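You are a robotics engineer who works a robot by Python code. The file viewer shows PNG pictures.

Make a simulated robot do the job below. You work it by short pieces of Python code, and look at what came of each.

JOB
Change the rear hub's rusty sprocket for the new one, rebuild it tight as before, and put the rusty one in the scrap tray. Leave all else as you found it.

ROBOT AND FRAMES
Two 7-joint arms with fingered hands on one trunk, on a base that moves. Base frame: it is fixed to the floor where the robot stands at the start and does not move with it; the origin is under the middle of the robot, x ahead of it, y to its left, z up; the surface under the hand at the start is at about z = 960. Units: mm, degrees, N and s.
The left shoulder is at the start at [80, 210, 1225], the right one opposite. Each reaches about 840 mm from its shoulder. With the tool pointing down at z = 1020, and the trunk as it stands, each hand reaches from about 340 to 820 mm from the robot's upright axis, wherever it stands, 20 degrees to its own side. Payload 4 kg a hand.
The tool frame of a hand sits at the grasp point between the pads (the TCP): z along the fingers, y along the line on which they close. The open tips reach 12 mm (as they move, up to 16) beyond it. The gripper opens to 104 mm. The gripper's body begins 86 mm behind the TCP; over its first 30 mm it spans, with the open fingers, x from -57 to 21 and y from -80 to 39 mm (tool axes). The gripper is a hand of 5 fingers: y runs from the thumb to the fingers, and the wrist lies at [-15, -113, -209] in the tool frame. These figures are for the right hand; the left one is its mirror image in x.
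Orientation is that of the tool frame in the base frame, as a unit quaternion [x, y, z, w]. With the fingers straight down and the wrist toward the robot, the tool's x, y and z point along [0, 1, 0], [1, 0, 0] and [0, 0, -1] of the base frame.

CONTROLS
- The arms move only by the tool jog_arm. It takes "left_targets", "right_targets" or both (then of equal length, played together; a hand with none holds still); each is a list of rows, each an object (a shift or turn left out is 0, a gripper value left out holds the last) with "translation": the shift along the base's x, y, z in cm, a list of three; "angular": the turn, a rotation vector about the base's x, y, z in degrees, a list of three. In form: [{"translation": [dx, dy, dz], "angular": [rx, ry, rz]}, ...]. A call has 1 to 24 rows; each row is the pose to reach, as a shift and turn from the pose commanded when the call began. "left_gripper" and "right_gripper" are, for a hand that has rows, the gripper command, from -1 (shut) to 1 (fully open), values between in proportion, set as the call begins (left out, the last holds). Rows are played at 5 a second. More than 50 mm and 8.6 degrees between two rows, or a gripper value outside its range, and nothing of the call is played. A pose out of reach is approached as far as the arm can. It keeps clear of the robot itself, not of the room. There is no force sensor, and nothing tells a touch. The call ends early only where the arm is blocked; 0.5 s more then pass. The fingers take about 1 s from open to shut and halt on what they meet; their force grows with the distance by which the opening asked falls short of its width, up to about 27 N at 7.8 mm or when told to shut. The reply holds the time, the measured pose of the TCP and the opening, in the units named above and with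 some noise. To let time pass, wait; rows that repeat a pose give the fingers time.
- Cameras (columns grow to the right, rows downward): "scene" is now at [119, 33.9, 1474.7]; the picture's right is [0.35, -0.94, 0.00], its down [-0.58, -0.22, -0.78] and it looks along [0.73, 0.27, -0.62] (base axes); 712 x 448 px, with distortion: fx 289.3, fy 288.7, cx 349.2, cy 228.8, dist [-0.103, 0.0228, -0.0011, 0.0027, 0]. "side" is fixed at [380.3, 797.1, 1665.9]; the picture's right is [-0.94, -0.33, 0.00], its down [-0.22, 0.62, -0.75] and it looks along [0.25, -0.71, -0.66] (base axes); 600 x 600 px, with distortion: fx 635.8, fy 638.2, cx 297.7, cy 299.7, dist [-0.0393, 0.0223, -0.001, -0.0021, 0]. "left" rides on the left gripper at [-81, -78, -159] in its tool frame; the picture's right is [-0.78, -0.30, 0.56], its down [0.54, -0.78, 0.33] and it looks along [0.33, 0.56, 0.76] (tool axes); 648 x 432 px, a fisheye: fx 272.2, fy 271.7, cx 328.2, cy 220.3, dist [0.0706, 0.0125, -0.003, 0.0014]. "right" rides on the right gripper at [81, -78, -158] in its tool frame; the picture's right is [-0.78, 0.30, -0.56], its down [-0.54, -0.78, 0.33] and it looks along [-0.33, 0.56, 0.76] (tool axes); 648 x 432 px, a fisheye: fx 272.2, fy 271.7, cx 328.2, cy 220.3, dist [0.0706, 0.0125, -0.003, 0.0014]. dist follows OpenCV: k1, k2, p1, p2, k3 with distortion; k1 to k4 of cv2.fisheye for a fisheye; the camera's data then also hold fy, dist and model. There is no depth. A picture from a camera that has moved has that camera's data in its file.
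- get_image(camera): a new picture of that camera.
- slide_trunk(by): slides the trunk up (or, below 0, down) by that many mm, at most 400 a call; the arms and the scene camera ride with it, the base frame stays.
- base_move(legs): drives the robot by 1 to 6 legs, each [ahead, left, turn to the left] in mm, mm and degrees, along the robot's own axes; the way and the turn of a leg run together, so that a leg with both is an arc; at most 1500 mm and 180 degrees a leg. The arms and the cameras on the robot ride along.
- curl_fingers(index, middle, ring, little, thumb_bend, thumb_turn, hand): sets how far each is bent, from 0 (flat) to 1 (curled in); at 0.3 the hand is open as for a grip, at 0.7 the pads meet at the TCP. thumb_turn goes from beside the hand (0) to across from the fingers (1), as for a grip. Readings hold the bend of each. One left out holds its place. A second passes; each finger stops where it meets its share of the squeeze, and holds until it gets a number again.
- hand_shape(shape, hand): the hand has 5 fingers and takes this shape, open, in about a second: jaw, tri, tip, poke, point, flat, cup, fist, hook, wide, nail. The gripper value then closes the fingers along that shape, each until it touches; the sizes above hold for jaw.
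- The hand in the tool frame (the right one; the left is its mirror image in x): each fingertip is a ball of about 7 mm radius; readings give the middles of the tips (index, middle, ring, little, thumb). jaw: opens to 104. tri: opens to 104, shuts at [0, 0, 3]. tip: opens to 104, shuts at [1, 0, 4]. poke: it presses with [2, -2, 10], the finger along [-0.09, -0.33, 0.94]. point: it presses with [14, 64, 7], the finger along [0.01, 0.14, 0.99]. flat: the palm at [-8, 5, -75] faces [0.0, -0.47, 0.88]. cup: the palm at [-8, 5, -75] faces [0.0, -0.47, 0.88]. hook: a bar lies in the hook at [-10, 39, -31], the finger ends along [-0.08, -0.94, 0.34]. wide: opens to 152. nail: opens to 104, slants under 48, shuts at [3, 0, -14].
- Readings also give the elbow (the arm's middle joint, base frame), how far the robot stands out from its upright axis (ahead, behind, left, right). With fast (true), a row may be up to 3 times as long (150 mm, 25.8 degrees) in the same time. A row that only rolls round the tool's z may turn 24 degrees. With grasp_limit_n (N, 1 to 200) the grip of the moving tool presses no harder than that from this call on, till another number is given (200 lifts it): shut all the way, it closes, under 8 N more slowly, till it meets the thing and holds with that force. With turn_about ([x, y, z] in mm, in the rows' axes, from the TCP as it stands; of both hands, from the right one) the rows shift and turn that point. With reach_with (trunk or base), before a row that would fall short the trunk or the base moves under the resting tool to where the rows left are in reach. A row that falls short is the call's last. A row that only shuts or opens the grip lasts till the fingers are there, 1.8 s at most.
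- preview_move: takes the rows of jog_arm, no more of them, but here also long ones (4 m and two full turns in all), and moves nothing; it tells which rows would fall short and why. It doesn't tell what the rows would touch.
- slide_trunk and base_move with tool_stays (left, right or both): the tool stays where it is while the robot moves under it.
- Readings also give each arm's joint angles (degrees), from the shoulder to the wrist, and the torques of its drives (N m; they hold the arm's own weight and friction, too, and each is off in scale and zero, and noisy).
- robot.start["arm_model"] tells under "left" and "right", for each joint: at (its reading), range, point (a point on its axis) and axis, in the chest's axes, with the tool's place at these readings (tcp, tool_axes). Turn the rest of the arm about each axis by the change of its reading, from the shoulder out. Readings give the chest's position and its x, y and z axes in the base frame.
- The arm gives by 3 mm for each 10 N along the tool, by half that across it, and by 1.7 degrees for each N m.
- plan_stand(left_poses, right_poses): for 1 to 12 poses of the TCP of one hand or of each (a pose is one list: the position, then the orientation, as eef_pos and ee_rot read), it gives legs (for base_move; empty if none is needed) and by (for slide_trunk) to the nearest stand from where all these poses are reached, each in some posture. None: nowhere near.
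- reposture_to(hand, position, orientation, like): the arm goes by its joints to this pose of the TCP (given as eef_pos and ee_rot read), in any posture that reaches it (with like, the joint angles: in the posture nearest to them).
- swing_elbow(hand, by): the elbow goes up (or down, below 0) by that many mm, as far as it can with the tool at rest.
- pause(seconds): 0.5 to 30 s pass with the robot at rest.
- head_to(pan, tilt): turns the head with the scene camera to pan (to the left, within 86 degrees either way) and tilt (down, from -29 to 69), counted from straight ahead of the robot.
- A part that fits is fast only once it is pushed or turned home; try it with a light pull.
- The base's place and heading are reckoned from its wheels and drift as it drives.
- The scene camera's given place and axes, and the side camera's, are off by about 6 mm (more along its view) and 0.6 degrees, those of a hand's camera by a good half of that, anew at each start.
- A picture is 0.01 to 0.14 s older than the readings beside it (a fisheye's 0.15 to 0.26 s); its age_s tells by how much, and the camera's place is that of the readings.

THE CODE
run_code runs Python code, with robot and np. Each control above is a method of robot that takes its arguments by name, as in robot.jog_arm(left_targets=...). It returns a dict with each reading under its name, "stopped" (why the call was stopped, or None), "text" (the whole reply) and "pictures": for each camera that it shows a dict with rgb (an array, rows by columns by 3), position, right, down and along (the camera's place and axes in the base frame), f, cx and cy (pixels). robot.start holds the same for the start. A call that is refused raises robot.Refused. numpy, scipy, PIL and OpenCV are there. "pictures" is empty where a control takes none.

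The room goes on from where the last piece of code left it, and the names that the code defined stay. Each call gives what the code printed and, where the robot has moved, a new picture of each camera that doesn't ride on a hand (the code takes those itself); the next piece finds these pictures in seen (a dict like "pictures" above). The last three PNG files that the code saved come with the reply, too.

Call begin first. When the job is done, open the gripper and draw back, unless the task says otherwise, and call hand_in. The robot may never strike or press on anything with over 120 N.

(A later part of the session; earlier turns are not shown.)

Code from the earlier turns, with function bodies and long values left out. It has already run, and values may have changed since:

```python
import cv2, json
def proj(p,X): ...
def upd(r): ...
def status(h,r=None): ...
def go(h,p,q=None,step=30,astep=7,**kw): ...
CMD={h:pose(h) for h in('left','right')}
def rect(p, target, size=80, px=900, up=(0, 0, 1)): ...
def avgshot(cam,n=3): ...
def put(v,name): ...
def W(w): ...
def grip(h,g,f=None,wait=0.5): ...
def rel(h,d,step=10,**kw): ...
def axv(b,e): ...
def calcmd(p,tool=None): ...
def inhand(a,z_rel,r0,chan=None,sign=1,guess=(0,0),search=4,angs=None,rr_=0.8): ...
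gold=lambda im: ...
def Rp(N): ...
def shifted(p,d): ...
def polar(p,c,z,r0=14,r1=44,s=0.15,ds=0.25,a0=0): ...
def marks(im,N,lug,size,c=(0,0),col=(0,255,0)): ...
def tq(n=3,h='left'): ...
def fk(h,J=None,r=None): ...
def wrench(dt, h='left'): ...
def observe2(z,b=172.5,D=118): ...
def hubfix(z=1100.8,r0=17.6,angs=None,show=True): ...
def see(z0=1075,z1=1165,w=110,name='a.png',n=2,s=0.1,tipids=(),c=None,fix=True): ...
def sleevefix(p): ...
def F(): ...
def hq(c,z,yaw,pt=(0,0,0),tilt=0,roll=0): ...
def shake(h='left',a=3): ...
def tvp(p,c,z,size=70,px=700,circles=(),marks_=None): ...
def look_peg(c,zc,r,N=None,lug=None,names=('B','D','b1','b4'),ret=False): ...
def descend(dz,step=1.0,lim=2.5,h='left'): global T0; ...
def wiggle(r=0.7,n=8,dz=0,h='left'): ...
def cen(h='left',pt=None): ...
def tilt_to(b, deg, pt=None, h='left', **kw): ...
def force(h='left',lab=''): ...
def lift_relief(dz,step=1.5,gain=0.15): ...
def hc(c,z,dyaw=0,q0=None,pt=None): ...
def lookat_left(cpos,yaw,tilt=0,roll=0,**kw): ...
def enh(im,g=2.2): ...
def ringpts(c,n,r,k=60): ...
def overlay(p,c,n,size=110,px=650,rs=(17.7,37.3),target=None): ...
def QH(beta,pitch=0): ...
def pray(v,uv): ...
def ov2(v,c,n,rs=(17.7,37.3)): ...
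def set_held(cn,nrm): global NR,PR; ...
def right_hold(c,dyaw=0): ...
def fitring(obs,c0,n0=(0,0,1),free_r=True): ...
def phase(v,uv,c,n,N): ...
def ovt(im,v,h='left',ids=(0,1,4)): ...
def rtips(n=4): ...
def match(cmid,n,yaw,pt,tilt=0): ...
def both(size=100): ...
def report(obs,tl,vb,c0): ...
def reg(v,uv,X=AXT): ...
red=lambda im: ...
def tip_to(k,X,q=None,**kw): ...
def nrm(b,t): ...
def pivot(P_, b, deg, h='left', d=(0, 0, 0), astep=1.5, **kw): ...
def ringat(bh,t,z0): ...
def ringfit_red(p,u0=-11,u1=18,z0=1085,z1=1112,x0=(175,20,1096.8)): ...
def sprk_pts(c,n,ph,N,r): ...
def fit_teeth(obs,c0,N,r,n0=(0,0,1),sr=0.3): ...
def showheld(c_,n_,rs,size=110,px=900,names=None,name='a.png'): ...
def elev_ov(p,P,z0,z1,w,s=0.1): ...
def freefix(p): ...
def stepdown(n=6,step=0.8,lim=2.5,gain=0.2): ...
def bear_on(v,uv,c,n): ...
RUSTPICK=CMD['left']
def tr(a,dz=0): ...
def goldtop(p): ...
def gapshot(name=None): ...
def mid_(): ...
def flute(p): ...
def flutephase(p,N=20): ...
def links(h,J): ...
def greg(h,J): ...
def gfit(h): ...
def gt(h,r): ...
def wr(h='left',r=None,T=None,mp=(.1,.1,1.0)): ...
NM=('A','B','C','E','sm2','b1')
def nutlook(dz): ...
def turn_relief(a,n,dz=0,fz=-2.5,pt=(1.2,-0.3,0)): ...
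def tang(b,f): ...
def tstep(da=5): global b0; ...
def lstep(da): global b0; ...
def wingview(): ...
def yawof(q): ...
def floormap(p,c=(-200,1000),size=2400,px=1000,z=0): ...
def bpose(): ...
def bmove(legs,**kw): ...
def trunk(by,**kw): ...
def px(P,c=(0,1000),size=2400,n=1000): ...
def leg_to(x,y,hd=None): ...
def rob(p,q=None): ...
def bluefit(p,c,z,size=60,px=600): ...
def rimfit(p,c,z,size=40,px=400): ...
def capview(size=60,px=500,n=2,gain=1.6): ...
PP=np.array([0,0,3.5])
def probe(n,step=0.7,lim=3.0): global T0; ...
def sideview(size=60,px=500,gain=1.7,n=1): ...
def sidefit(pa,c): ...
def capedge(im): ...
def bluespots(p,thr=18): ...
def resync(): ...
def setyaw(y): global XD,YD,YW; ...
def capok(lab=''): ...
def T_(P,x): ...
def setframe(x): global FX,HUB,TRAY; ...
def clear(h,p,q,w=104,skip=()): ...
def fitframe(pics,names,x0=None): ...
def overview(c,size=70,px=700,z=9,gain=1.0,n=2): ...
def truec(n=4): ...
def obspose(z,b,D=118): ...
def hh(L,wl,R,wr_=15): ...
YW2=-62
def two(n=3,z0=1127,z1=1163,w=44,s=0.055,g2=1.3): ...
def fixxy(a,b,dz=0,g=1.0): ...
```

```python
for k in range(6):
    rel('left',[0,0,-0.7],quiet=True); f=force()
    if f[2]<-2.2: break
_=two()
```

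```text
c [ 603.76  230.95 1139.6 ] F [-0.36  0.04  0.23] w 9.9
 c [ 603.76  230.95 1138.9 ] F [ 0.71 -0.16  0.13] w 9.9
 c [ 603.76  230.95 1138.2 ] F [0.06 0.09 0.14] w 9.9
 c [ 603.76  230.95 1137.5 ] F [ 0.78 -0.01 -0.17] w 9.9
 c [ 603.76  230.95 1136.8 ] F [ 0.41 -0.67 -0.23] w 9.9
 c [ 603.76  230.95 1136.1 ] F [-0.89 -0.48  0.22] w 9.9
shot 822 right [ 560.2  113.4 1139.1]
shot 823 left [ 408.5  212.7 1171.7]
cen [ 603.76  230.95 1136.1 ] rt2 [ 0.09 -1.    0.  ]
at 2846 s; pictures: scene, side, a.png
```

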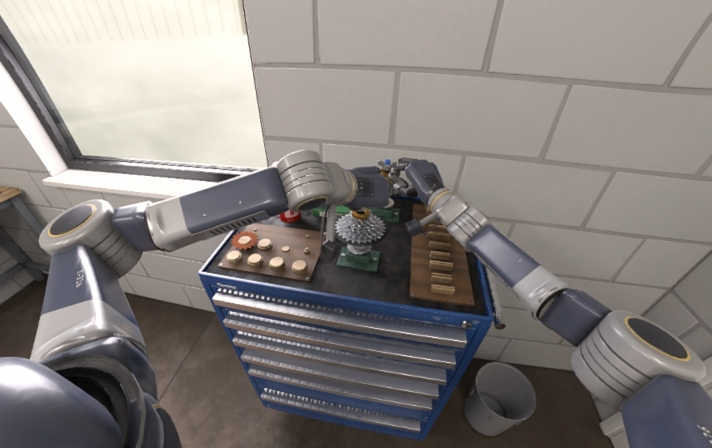

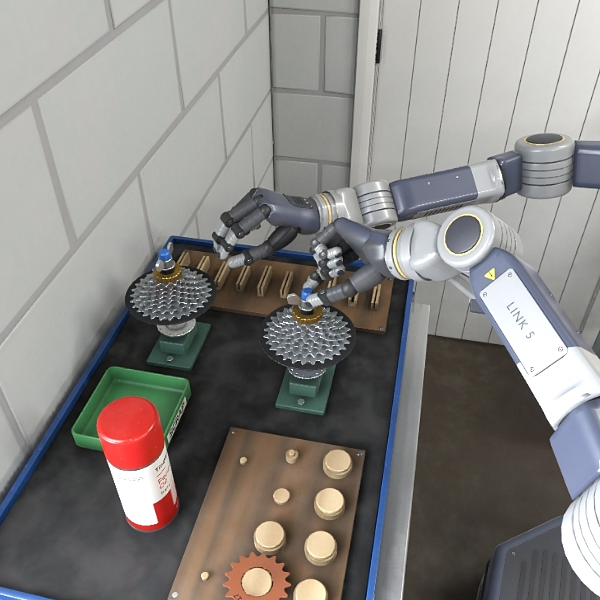

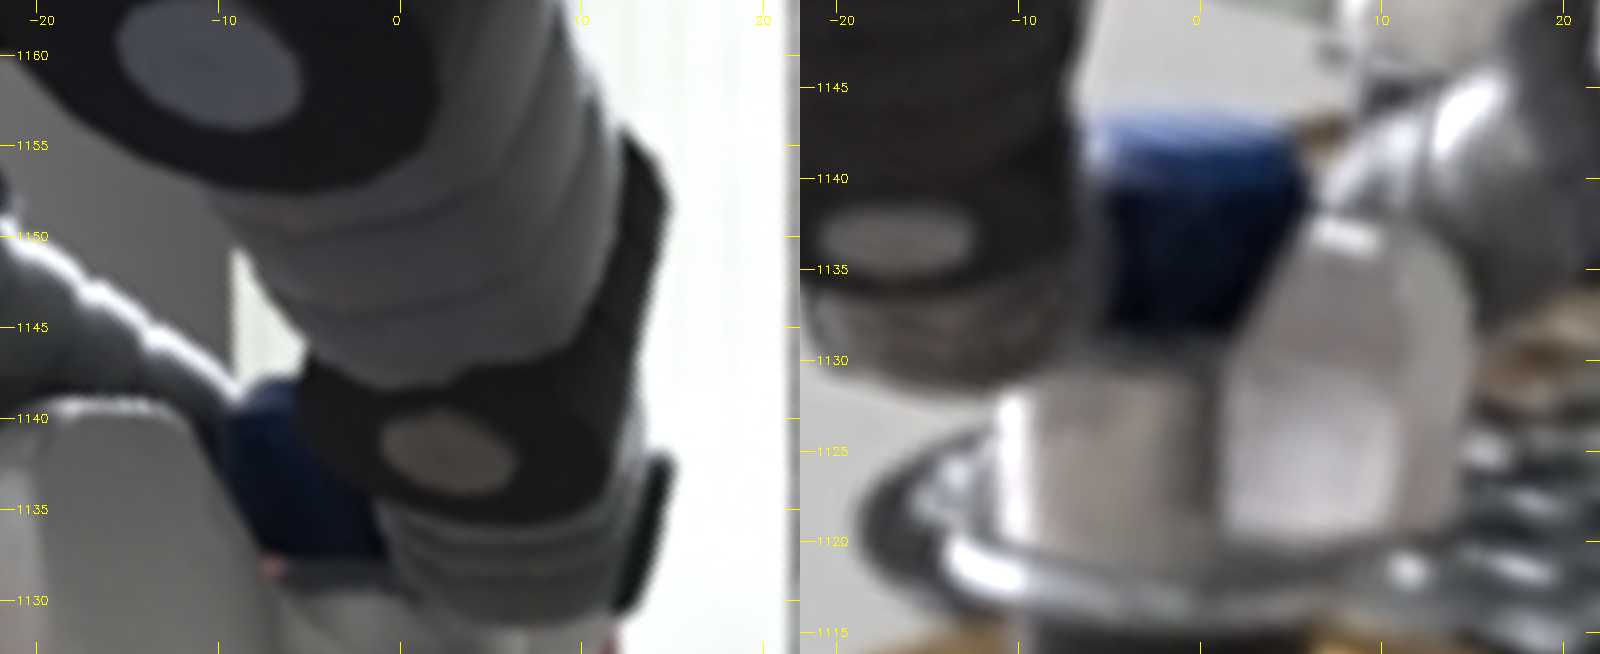

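```python
grip('left',W(20),2); grip('left',W(26),2)
CSEAT=cen().copy()
rel('left',[0,0,24],step=4,quiet=True); upd(robot.pause(seconds=0.6))
_=two()
```

```text
w 20.5 tips [[-0.5, 16.9, 4.0], [8.3, -4.2, -47.6], [25.7, -7.5, -54.4], [35.9, -7.2, -62.4], [0.1, -18.2, 2.4]] bend [0.62, 0.93, 0.95, 0.96, 0.63, 1.0] tq [0.1, 16.64, 8.19, 0.36, -0.71, 1.01, 0.04]
w 25.4 tips [[-0.8, 19.3, 4.0], [8.3, -4.2, -47.6], [25.7, -7.5, -54.4], [35.9, -7.2, -62.4], [0.7, -20.8, 2.2]] bend [0.6, 0.93, 0.95, 0.96, 0.61, 1.0] tq [0.07, 16.71, 8.42, 0.51, -0.73, 1.01, 0.06]
shot 824 right [ 560.2  113.4 1138.7]
shot 825 left [ 409.3  213.5 1194.6]
cen [ 603.76  230.95 1160.1 ] rt2 [ 0.09 -1.    0.  ]
at 2852 s; pictures: scene, side, a.png
```

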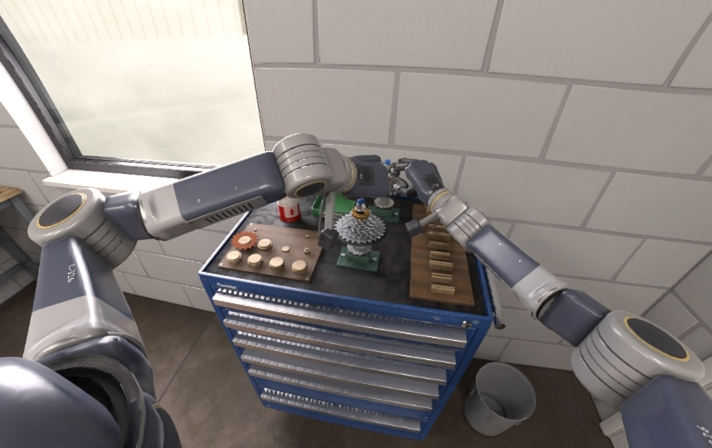

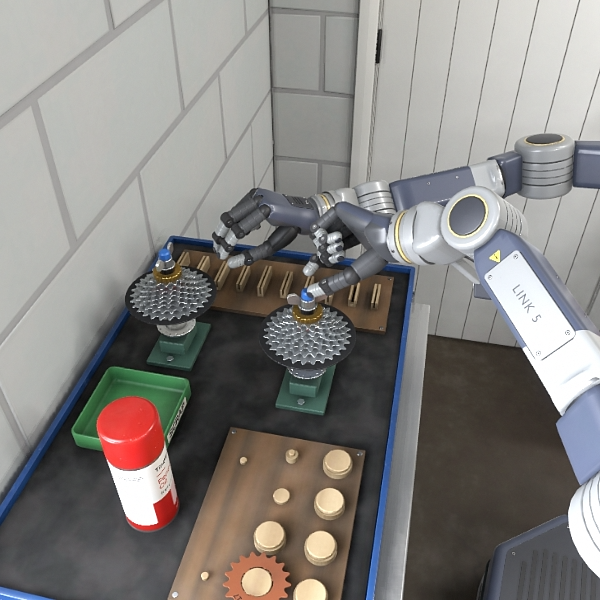

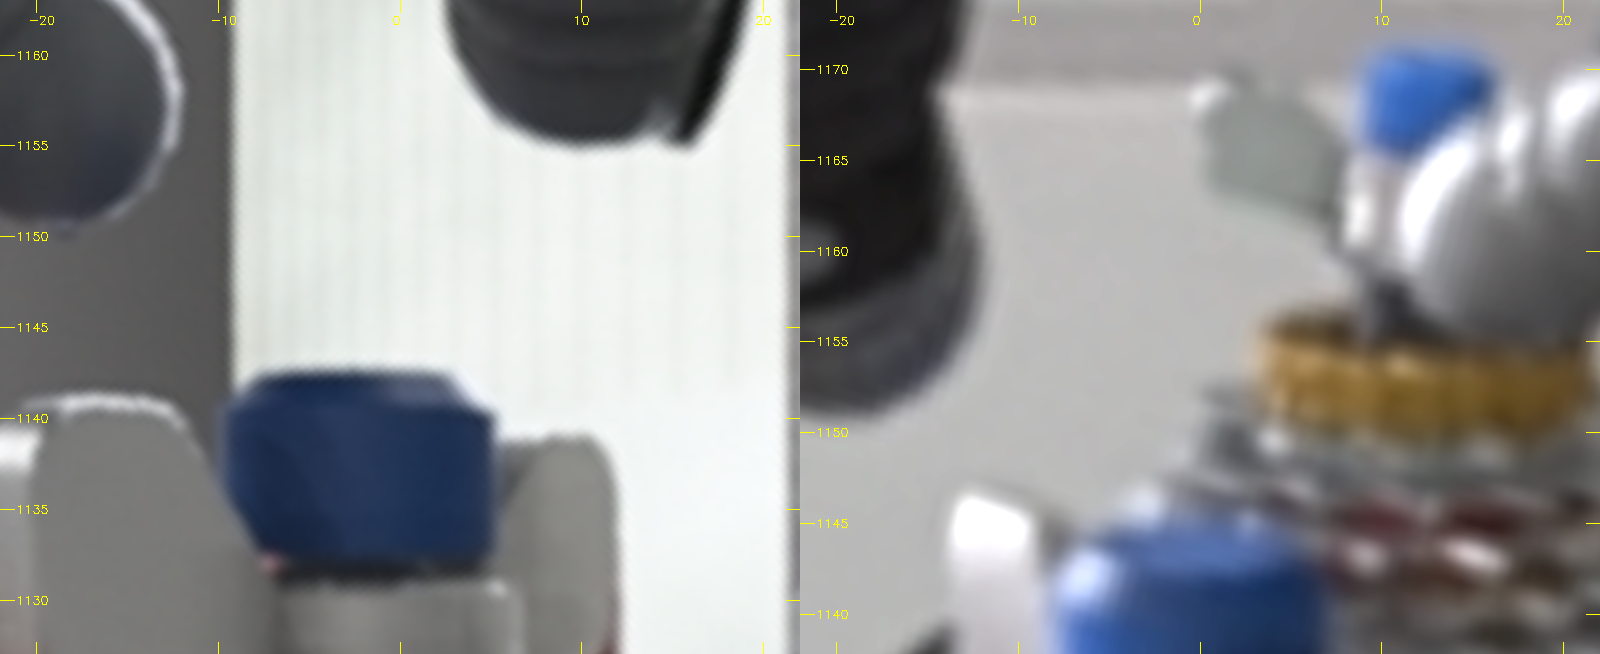

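```python
rel('left',[0,0,6],step=4,quiet=True)
grip('left',-1,12)
c1=cen().copy()
go('left',*hq(c1,c1[2],YW2,PP,roll=10),step=10,astep=5,quiet=True)
rel('left',[0,0,-11],step=4,quiet=True); upd(robot.pause(seconds=0.6)); status('left')
im=see(1125,1170,50,None,3,0.065,fix=False,tipids=(0,4))
a=avgshot('left',2); pa=calcmd(a); v=rect(pa,np.r_[cen()[:2],1145],50,im.shape[0])
put(np.hstack([im,v['rgb']]),'a.png')
```

```text
w 0.2 tips [[-3.1, 2.9, 4.5], [8.3, -3.8, -55.3], [24.4, -7.2, -63.2], [35.5, -7.1, -67.1], [0.6, -4.8, 2.0]] bend [0.69, 0.98, 1.0, 1.0, 0.71, 1.0] tq [0.05, 16.78, 8.22, -0.29, -0.72, 1.02, 0.04]
left t 2858.3 pos [ 602.7  228.  1156.6] err [-0.52 -2.67 -1.95] aerr [ 0.24  0.01 -0.22] w 0.2 J [38.4, 96.6, -67.8, 62.7, 100.4, -77.3, -39.1] stopped None
shot 826 right [ 560.4  113.4 1138.6]
shot 827 left [ 471.2  245.9 1299.1]
at 2858 s; pictures: scene, side, a.png
```

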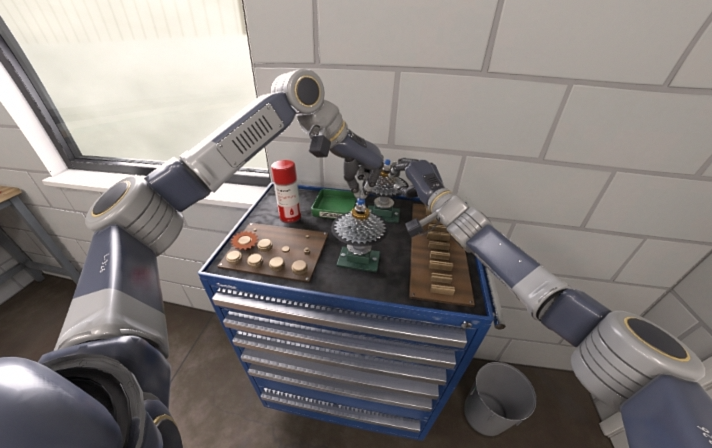

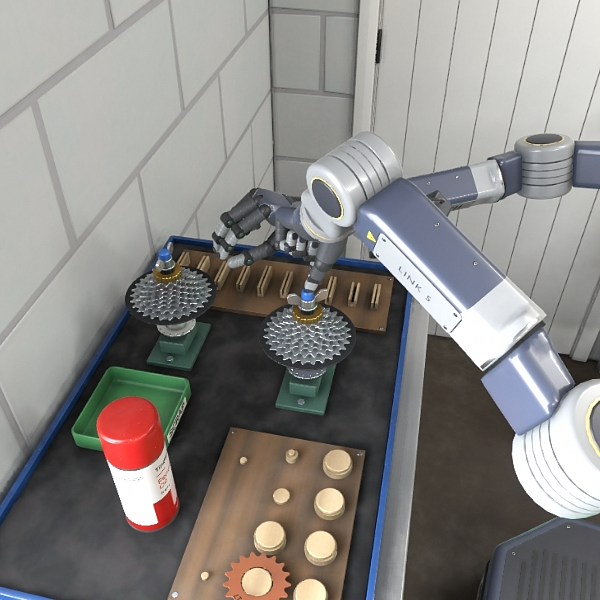

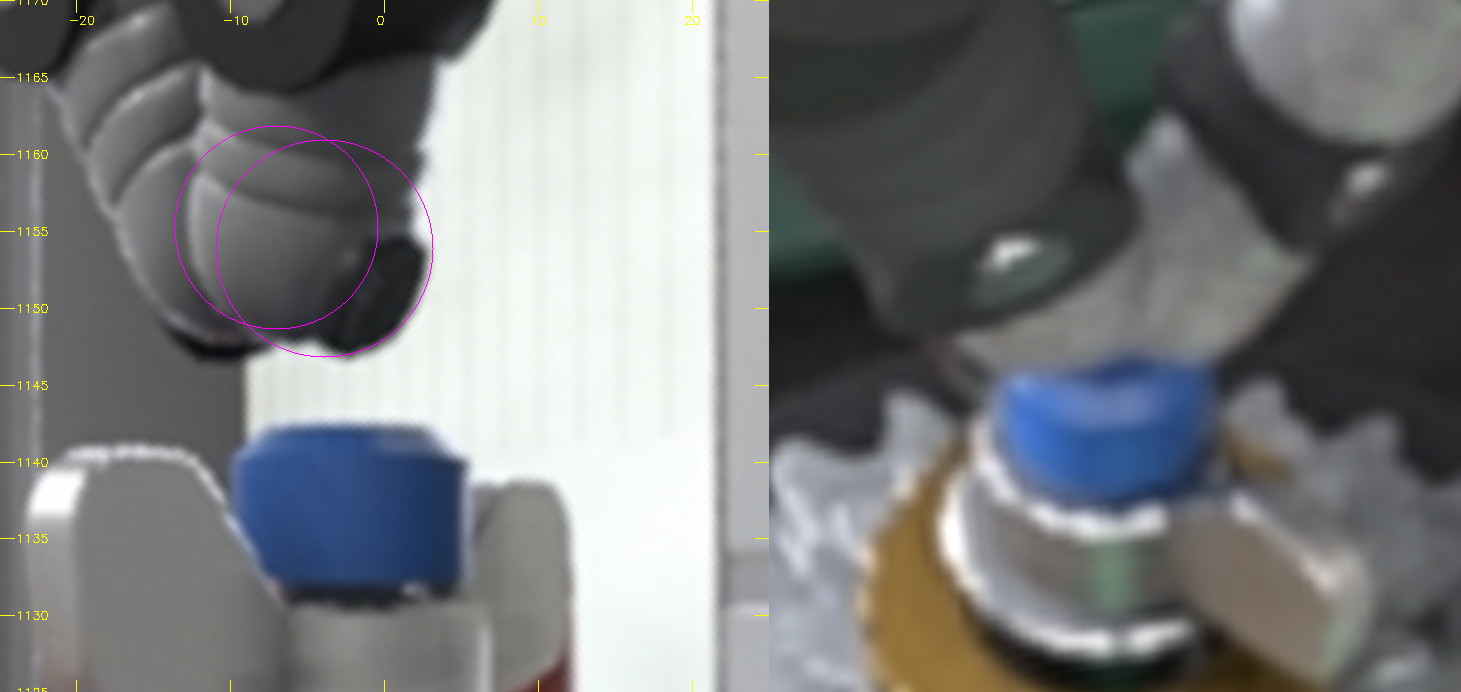

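```python
rel('left',[3.8,-0.4,-2],step=2,quiet=True); T0=tq(3)
ims=[see(1125,1160,40,None,2,0.065,fix=False)]
for k in range(12):
    rel('left',[0,0,-0.9],quiet=True); f=force()
    if f[2]<-13: break
ims.append(see(1125,1160,40,None,2,0.065,fix=False))
put(np.hstack(ims),'a.png')
```

```text
shot 828 right [ 560.4  113.4 1138.6]
 c [ 607.56  230.55 1152.2 ] F [ 0.19 -0.23 -0.43] w 0.2
 c [ 607.56  230.55 1151.3 ] F [ 0.16  0.41 -0.19] w 0.2
 c [ 607.56  230.55 1150.4 ] F [ 0.22  0.14 -0.2 ] w 0.2
 c [ 607.56  230.55 1149.5 ] F [ 0.14  0.11 -0.25] w 0.2
 c [ 607.56  230.55 1148.6 ] F [ 0.2  -0.15 -1.78] w 0.2
 c [ 607.56  230.55 1147.7 ] F [-0.02 -0.39 -2.13] w 0.2
 c [ 607.56  230.55 1146.8 ] F [-0.54 -0.23 -5.1 ] w 0.2
 c [ 607.56  230.55 1145.9 ] F [ 1.84  0.54 -4.78] w 0.2
 c [ 607.56  230.55 1145.  ] F [ 1.2   0.04 -7.39] w 0.2
 c [ 607.56  230.55 1144.1 ] F [  1.69   0.29 -10.3 ] w 0.2
TROUBLE None [] err [-2.42 -5.47  3.35] 0.339883136907558
Traceback (most recent call last):
  File "code406", line 4, in <module>
    rel('left',[0,0,-0.9],quiet=True); f=force()
    ~~~^^^^^^^^^^^^^^^^^^^^^^^^^^^^^^
  File "code22", line 5, in rel
    def rel(h,d,step=10,**kw): return go(h,CMD[h][0]+np.array(d,float),CMD[h][1],step=step,**kw)
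                                      ~~^^^^^^^^^^^^^^^^^^^^^^^^^^^^^^^^^^^^^^^^^^^^^^^^^^^^^^^^
  File "code3", line 40, in go
    def go(h,p,q=None,step=30,astep=7,**kw): return play(h,rows_to(h,[(p,q)],step,astep),**kw)
                                                    ~~~~^^^^^^^^^^^^^^^^^^^^^^^^^^^^^^^^^^^^^^
  File "code12", line 21, in play
    raise Abort('move off')
Abort: move off
at 2872 s; pictures: scene, side
```

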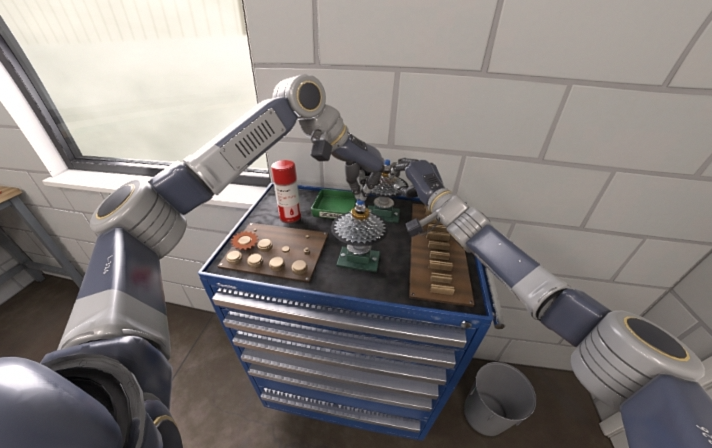

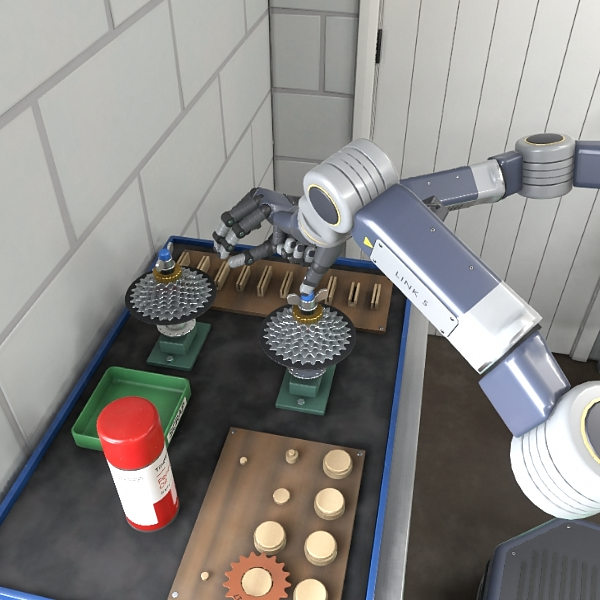

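```python
f=force()
ims.append(see(1125,1160,40,None,2,0.065,fix=False))
if f[2]>-14:
    rel('left',[0,0,-0.9],quiet=True,tol=10); force()
rel('left',[0,0,14],step=3,quiet=True,tol=10); force()
ims.append(see(1125,1160,40,None,3,0.065,fix=False))
put(np.hstack(ims),'a.png')
```

```text
c [ 607.56  230.55 1143.2 ] F [  1.31   0.9  -11.08] w 0.2
shot 829 right [ 559.8  110.9 1138.2]
 c [ 607.56  230.55 1142.3 ] F [  1.22   1.01 -10.95] w 0.2
 c [ 607.56  230.55 1156.3 ] F [ 0.22  0.06 -0.44] w 0.2
shot 830 right [ 559.9  112.1 1138.2]
at 2875 s; pictures: scene, side, a.png
```

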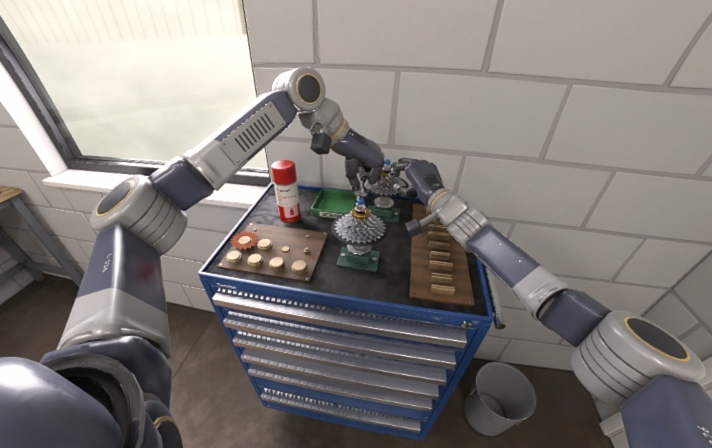

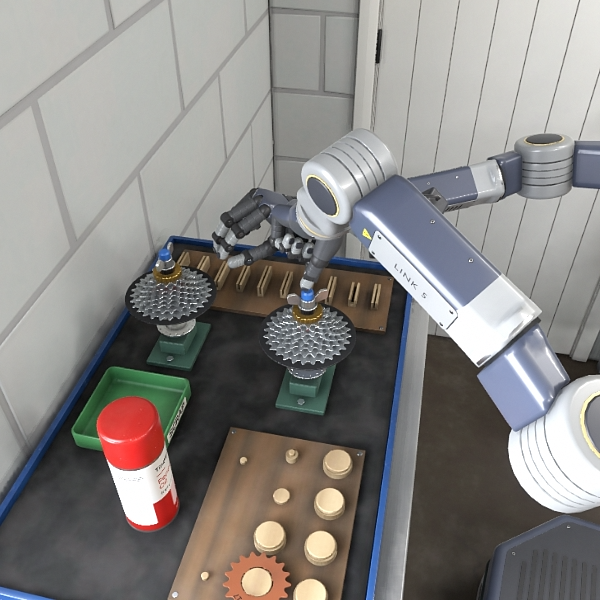

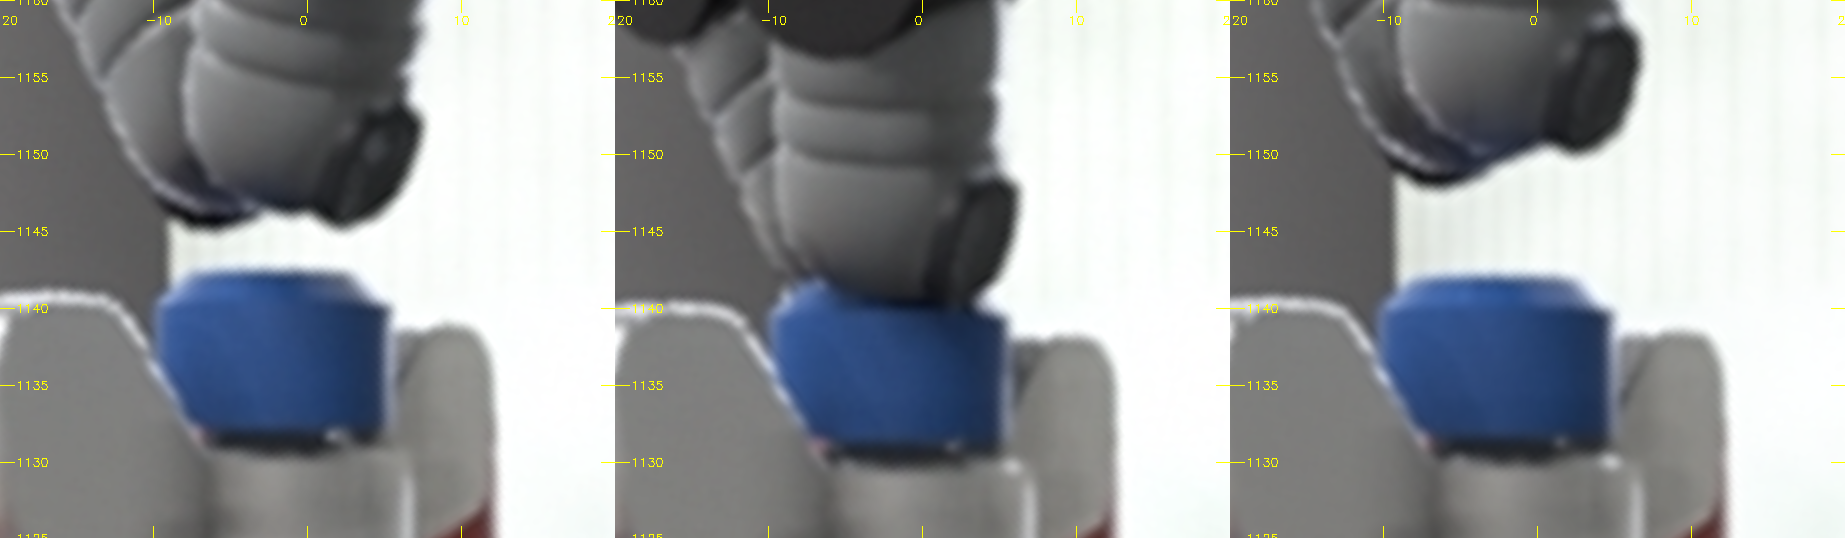

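```python
import linecache
ks=[k for k in linecache.cache if k.startswith('code')]
grip('left',W(30),5)
go('left',*hq([606,230.8],1148,YW2,PP,roll=10),step=3,quiet=True,tol=10); upd(robot.pause(seconds=0.6))
def look2():
    im=see(1122,1162,56,None,2,0.065,fix=False)
    a=avgshot('left',2); pa=calcmd(a); v=rect(pa,cen(),56,im.shape[0]); o=v['rgb'].copy()
    yd=CMD['left'][1].apply([0,1,0]); uv=proj(v,[cen()+yd*s for s in (-25,25,0)])
    cv2.line(o,tuple(uv[0].round().astype(int)),tuple(uv[1].round().astype(int)),(255,0,0),1); cv2.drawMarker(o,tuple(uv[2].round().astype(int)),(255,0,0),0,12,1)
    put(np.hstack([im,o]),'a.png')
rel('left',[0,0,-9],step=3,quiet=True,tol=10); upd(robot.pause(seconds=0.6)); look2()
```

```text
w 31.9 tips [[0.0, 22.3, 4.2], [8.8, -4.5, -47.0], [25.2, -7.1, -54.5], [35.7, -7.8, -62.4], [-0.4, -23.1, 2.9]] bend [0.58, 0.93, 0.95, 0.96, 0.57, 1.0] tq [0.34, 21.57, 7.05, 1.39, 0.48, 0.98, 0.02]
shot 831 right [ 559.8  112.2 1138.1]
shot 832 left [ 474.   247.1 1284.5]
at 2880 s; pictures: scene, side, a.png
```

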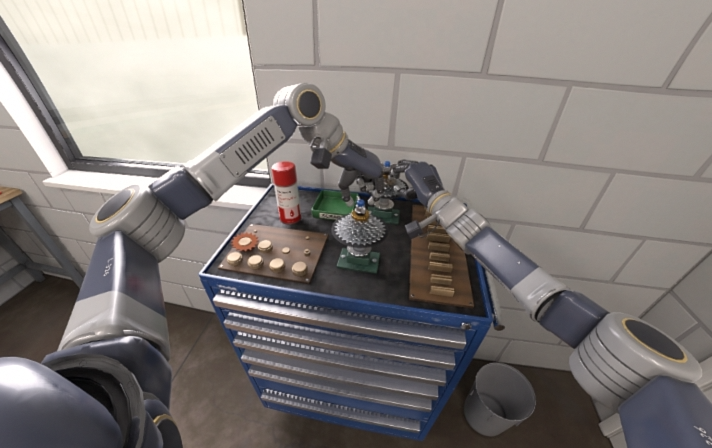

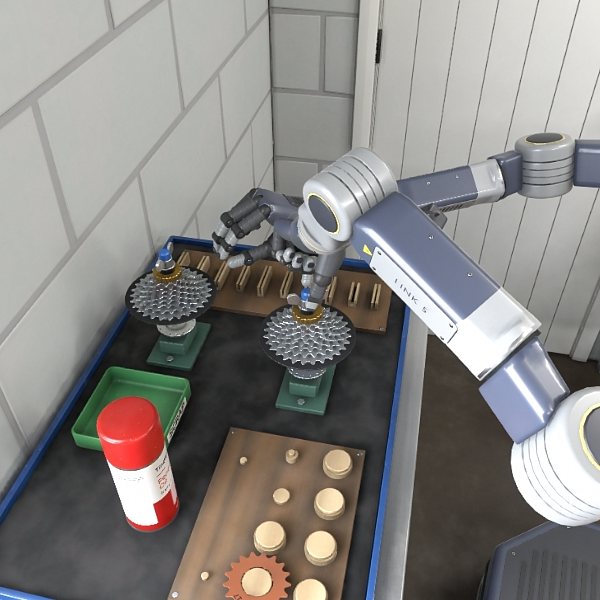

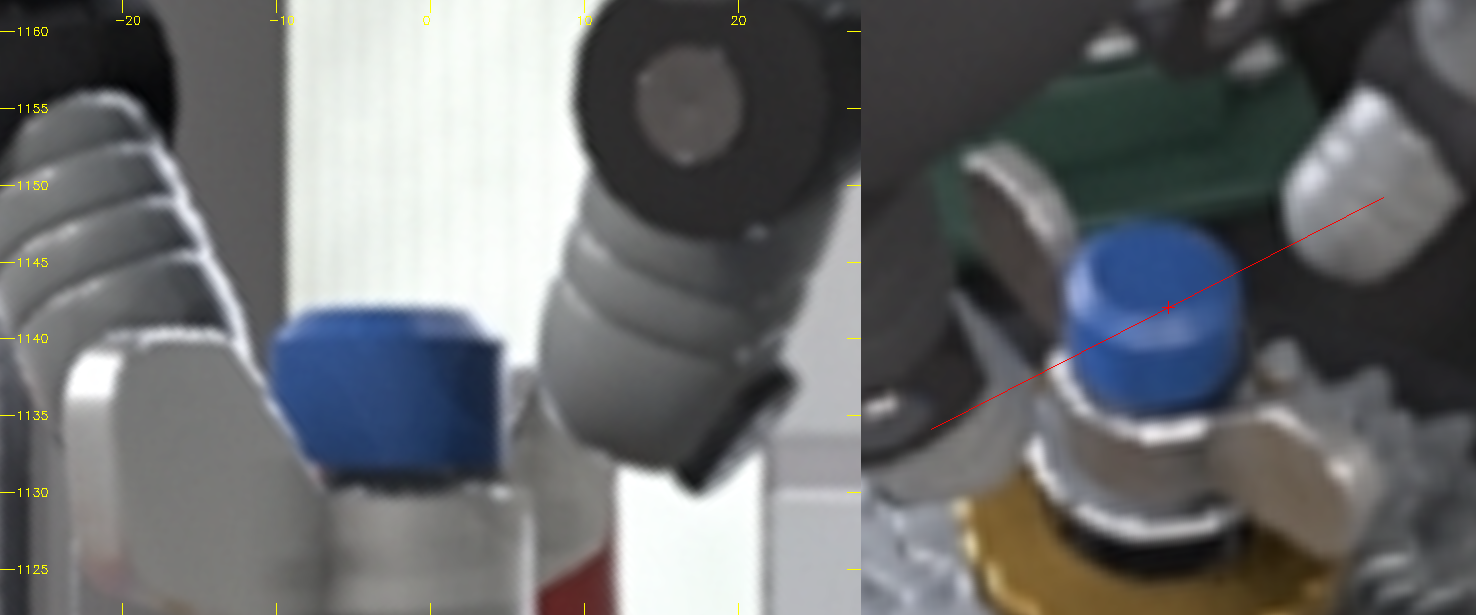

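```python
xd=np.r_[axv(YW2+90,0)[:2],0]; yd=np.r_[axv(YW2,0)[:2],0]
rel('left',1.6*xd-0.3*yd+[0,0,-3],step=2,quiet=True,tol=10); upd(robot.pause(seconds=0.5))
grip('left',W(11),4,wait=1.0)
ims=[see(1124,1150,36,None,2,0.06,fix=False)]
T0=tq(3); z0_=cen()[2]
for k in range(5):
    rel('left',[0,0,0.5],quiet=True,tol=10); f=force()
    if f[2]>2.2: break
ims.append(see(1124,1150,36,None,2,0.06,fix=False))
put(np.hstack(ims),'a.png')
```

```text
w 13.0 tips [[-1.1, 12.3, 3.9], [7.9, -2.3, -55.2], [24.4, -6.3, -61.9], [36.6, -7.4, -67.4], [0.3, -13.9, 3.4]] bend [0.65, 0.99, 1.0, 1.0, 0.65, 1.0] tq [0.27, 21.26, 7.2, 1.4, 0.43, 0.89, -0.01]
shot 833 right [ 559.9  112.1 1138.1]
 c [ 607.27  231.82 1136.5 ] F [-0.02  0.02  0.01] w 13.0
 c [ 607.27  231.82 1137.  ] F [-0.15 -0.47  1.96] w 12.4
 c [ 607.27  231.82 1137.5 ] F [ 0.08 -0.82  1.61] w 12.4
 c [ 607.27  231.82 1138.  ] F [-0.32 -0.99  3.16] w 12.3
shot 834 right [ 560.   112.4 1138.1]
at 2889 s; pictures: scene, side, a.png
```

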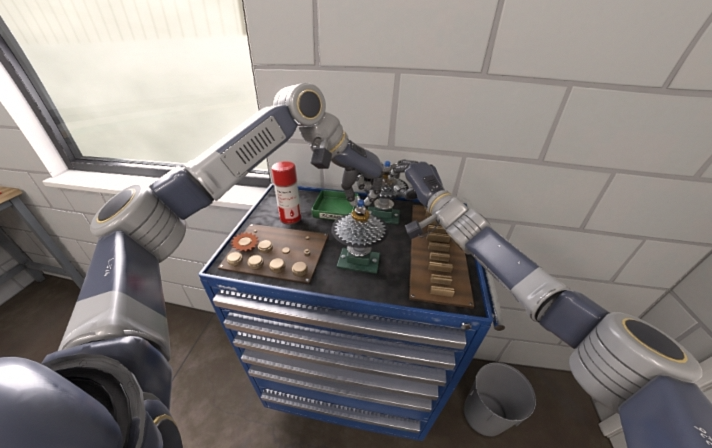

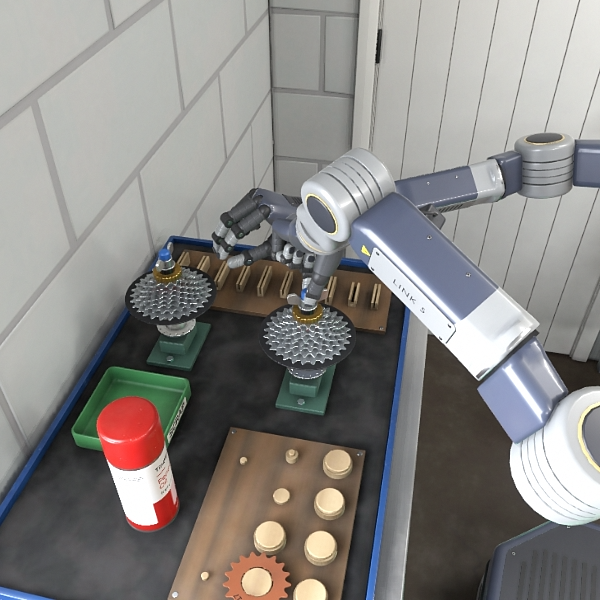

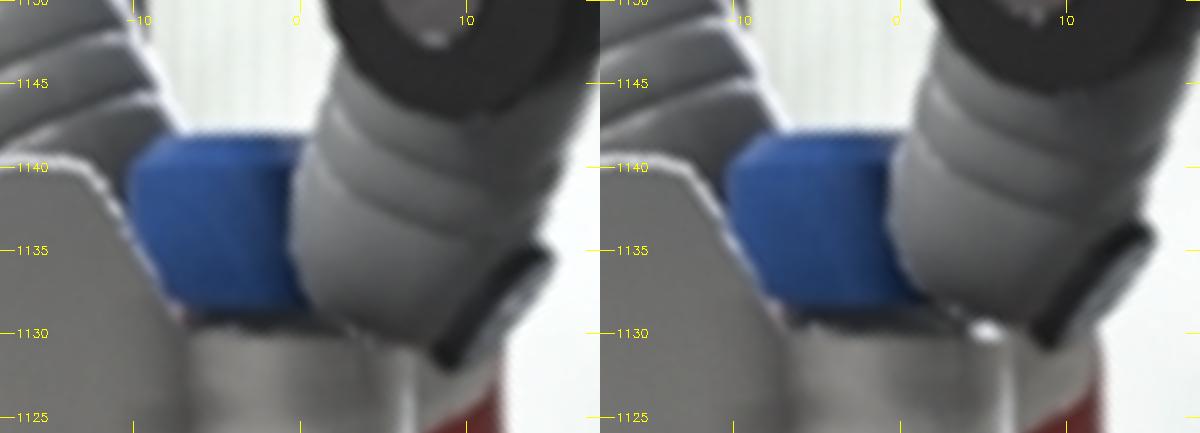

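```python
rel('left',[0,0,-2],step=1,quiet=True,tol=10); force()
rel('left',[0,0,-1.5],step=1,quiet=True,tol=10); force()
rel('left',[0,0,1.5],step=1,quiet=True,tol=10)
grip('left',W(30),5)
rel('left',[0,0,45],step=8,quiet=True,tol=10); upd(robot.pause(seconds=0.6))
im=see(1060,1155,130,'a.png',3,0.1,fix=False); status('left')
print(RUSTPICK, NM, FX, TRAY)
```

```text
c [ 607.27  231.82 1136.  ] F [ 1.81 -0.78 -0.48] w 12.3
 c [ 607.27  231.82 1134.5 ] F [ 0.96 -1.48 -3.32] w 12.5
w 30.4 tips [[0.0, 22.1, 3.8], [8.8, -2.8, -47.3], [25.0, -6.6, -54.6], [35.5, -8.1, -62.1], [0.0, -23.1, 3.2]] bend [0.58, 0.93, 0.95, 0.96, 0.58, 1.0] tq [0.3, 21.4, 7.4, 1.34, 0.5, 0.98, 0.0]
shot 835 right [ 559.8  112.1 1138.2]
left t 2895.9 pos [ 605.8  228.8 1183.9] err [-0.94 -2.73 -0.55] aerr [-0.15  0.15 -0.13] w 30.4 J [36.9, 99.4, -66.9, 59.1, 102.0, -79.6, -39.7] stopped None
(array([530.94, 516.14, 995.08]), Rotation.from_matrix(array([[ 0.61,  0.79,  0.  ],
                            [ 0.79, -0.61,  0.  ],
                            [ 0.  ,  0.  , -1.  ]]))) ('A', 'B', 'C', 'E', 'sm2', 'b1') [26.   12.03  1.18] [810.86 370.87]
at 2896 s; pictures: scene, side, a.png
```

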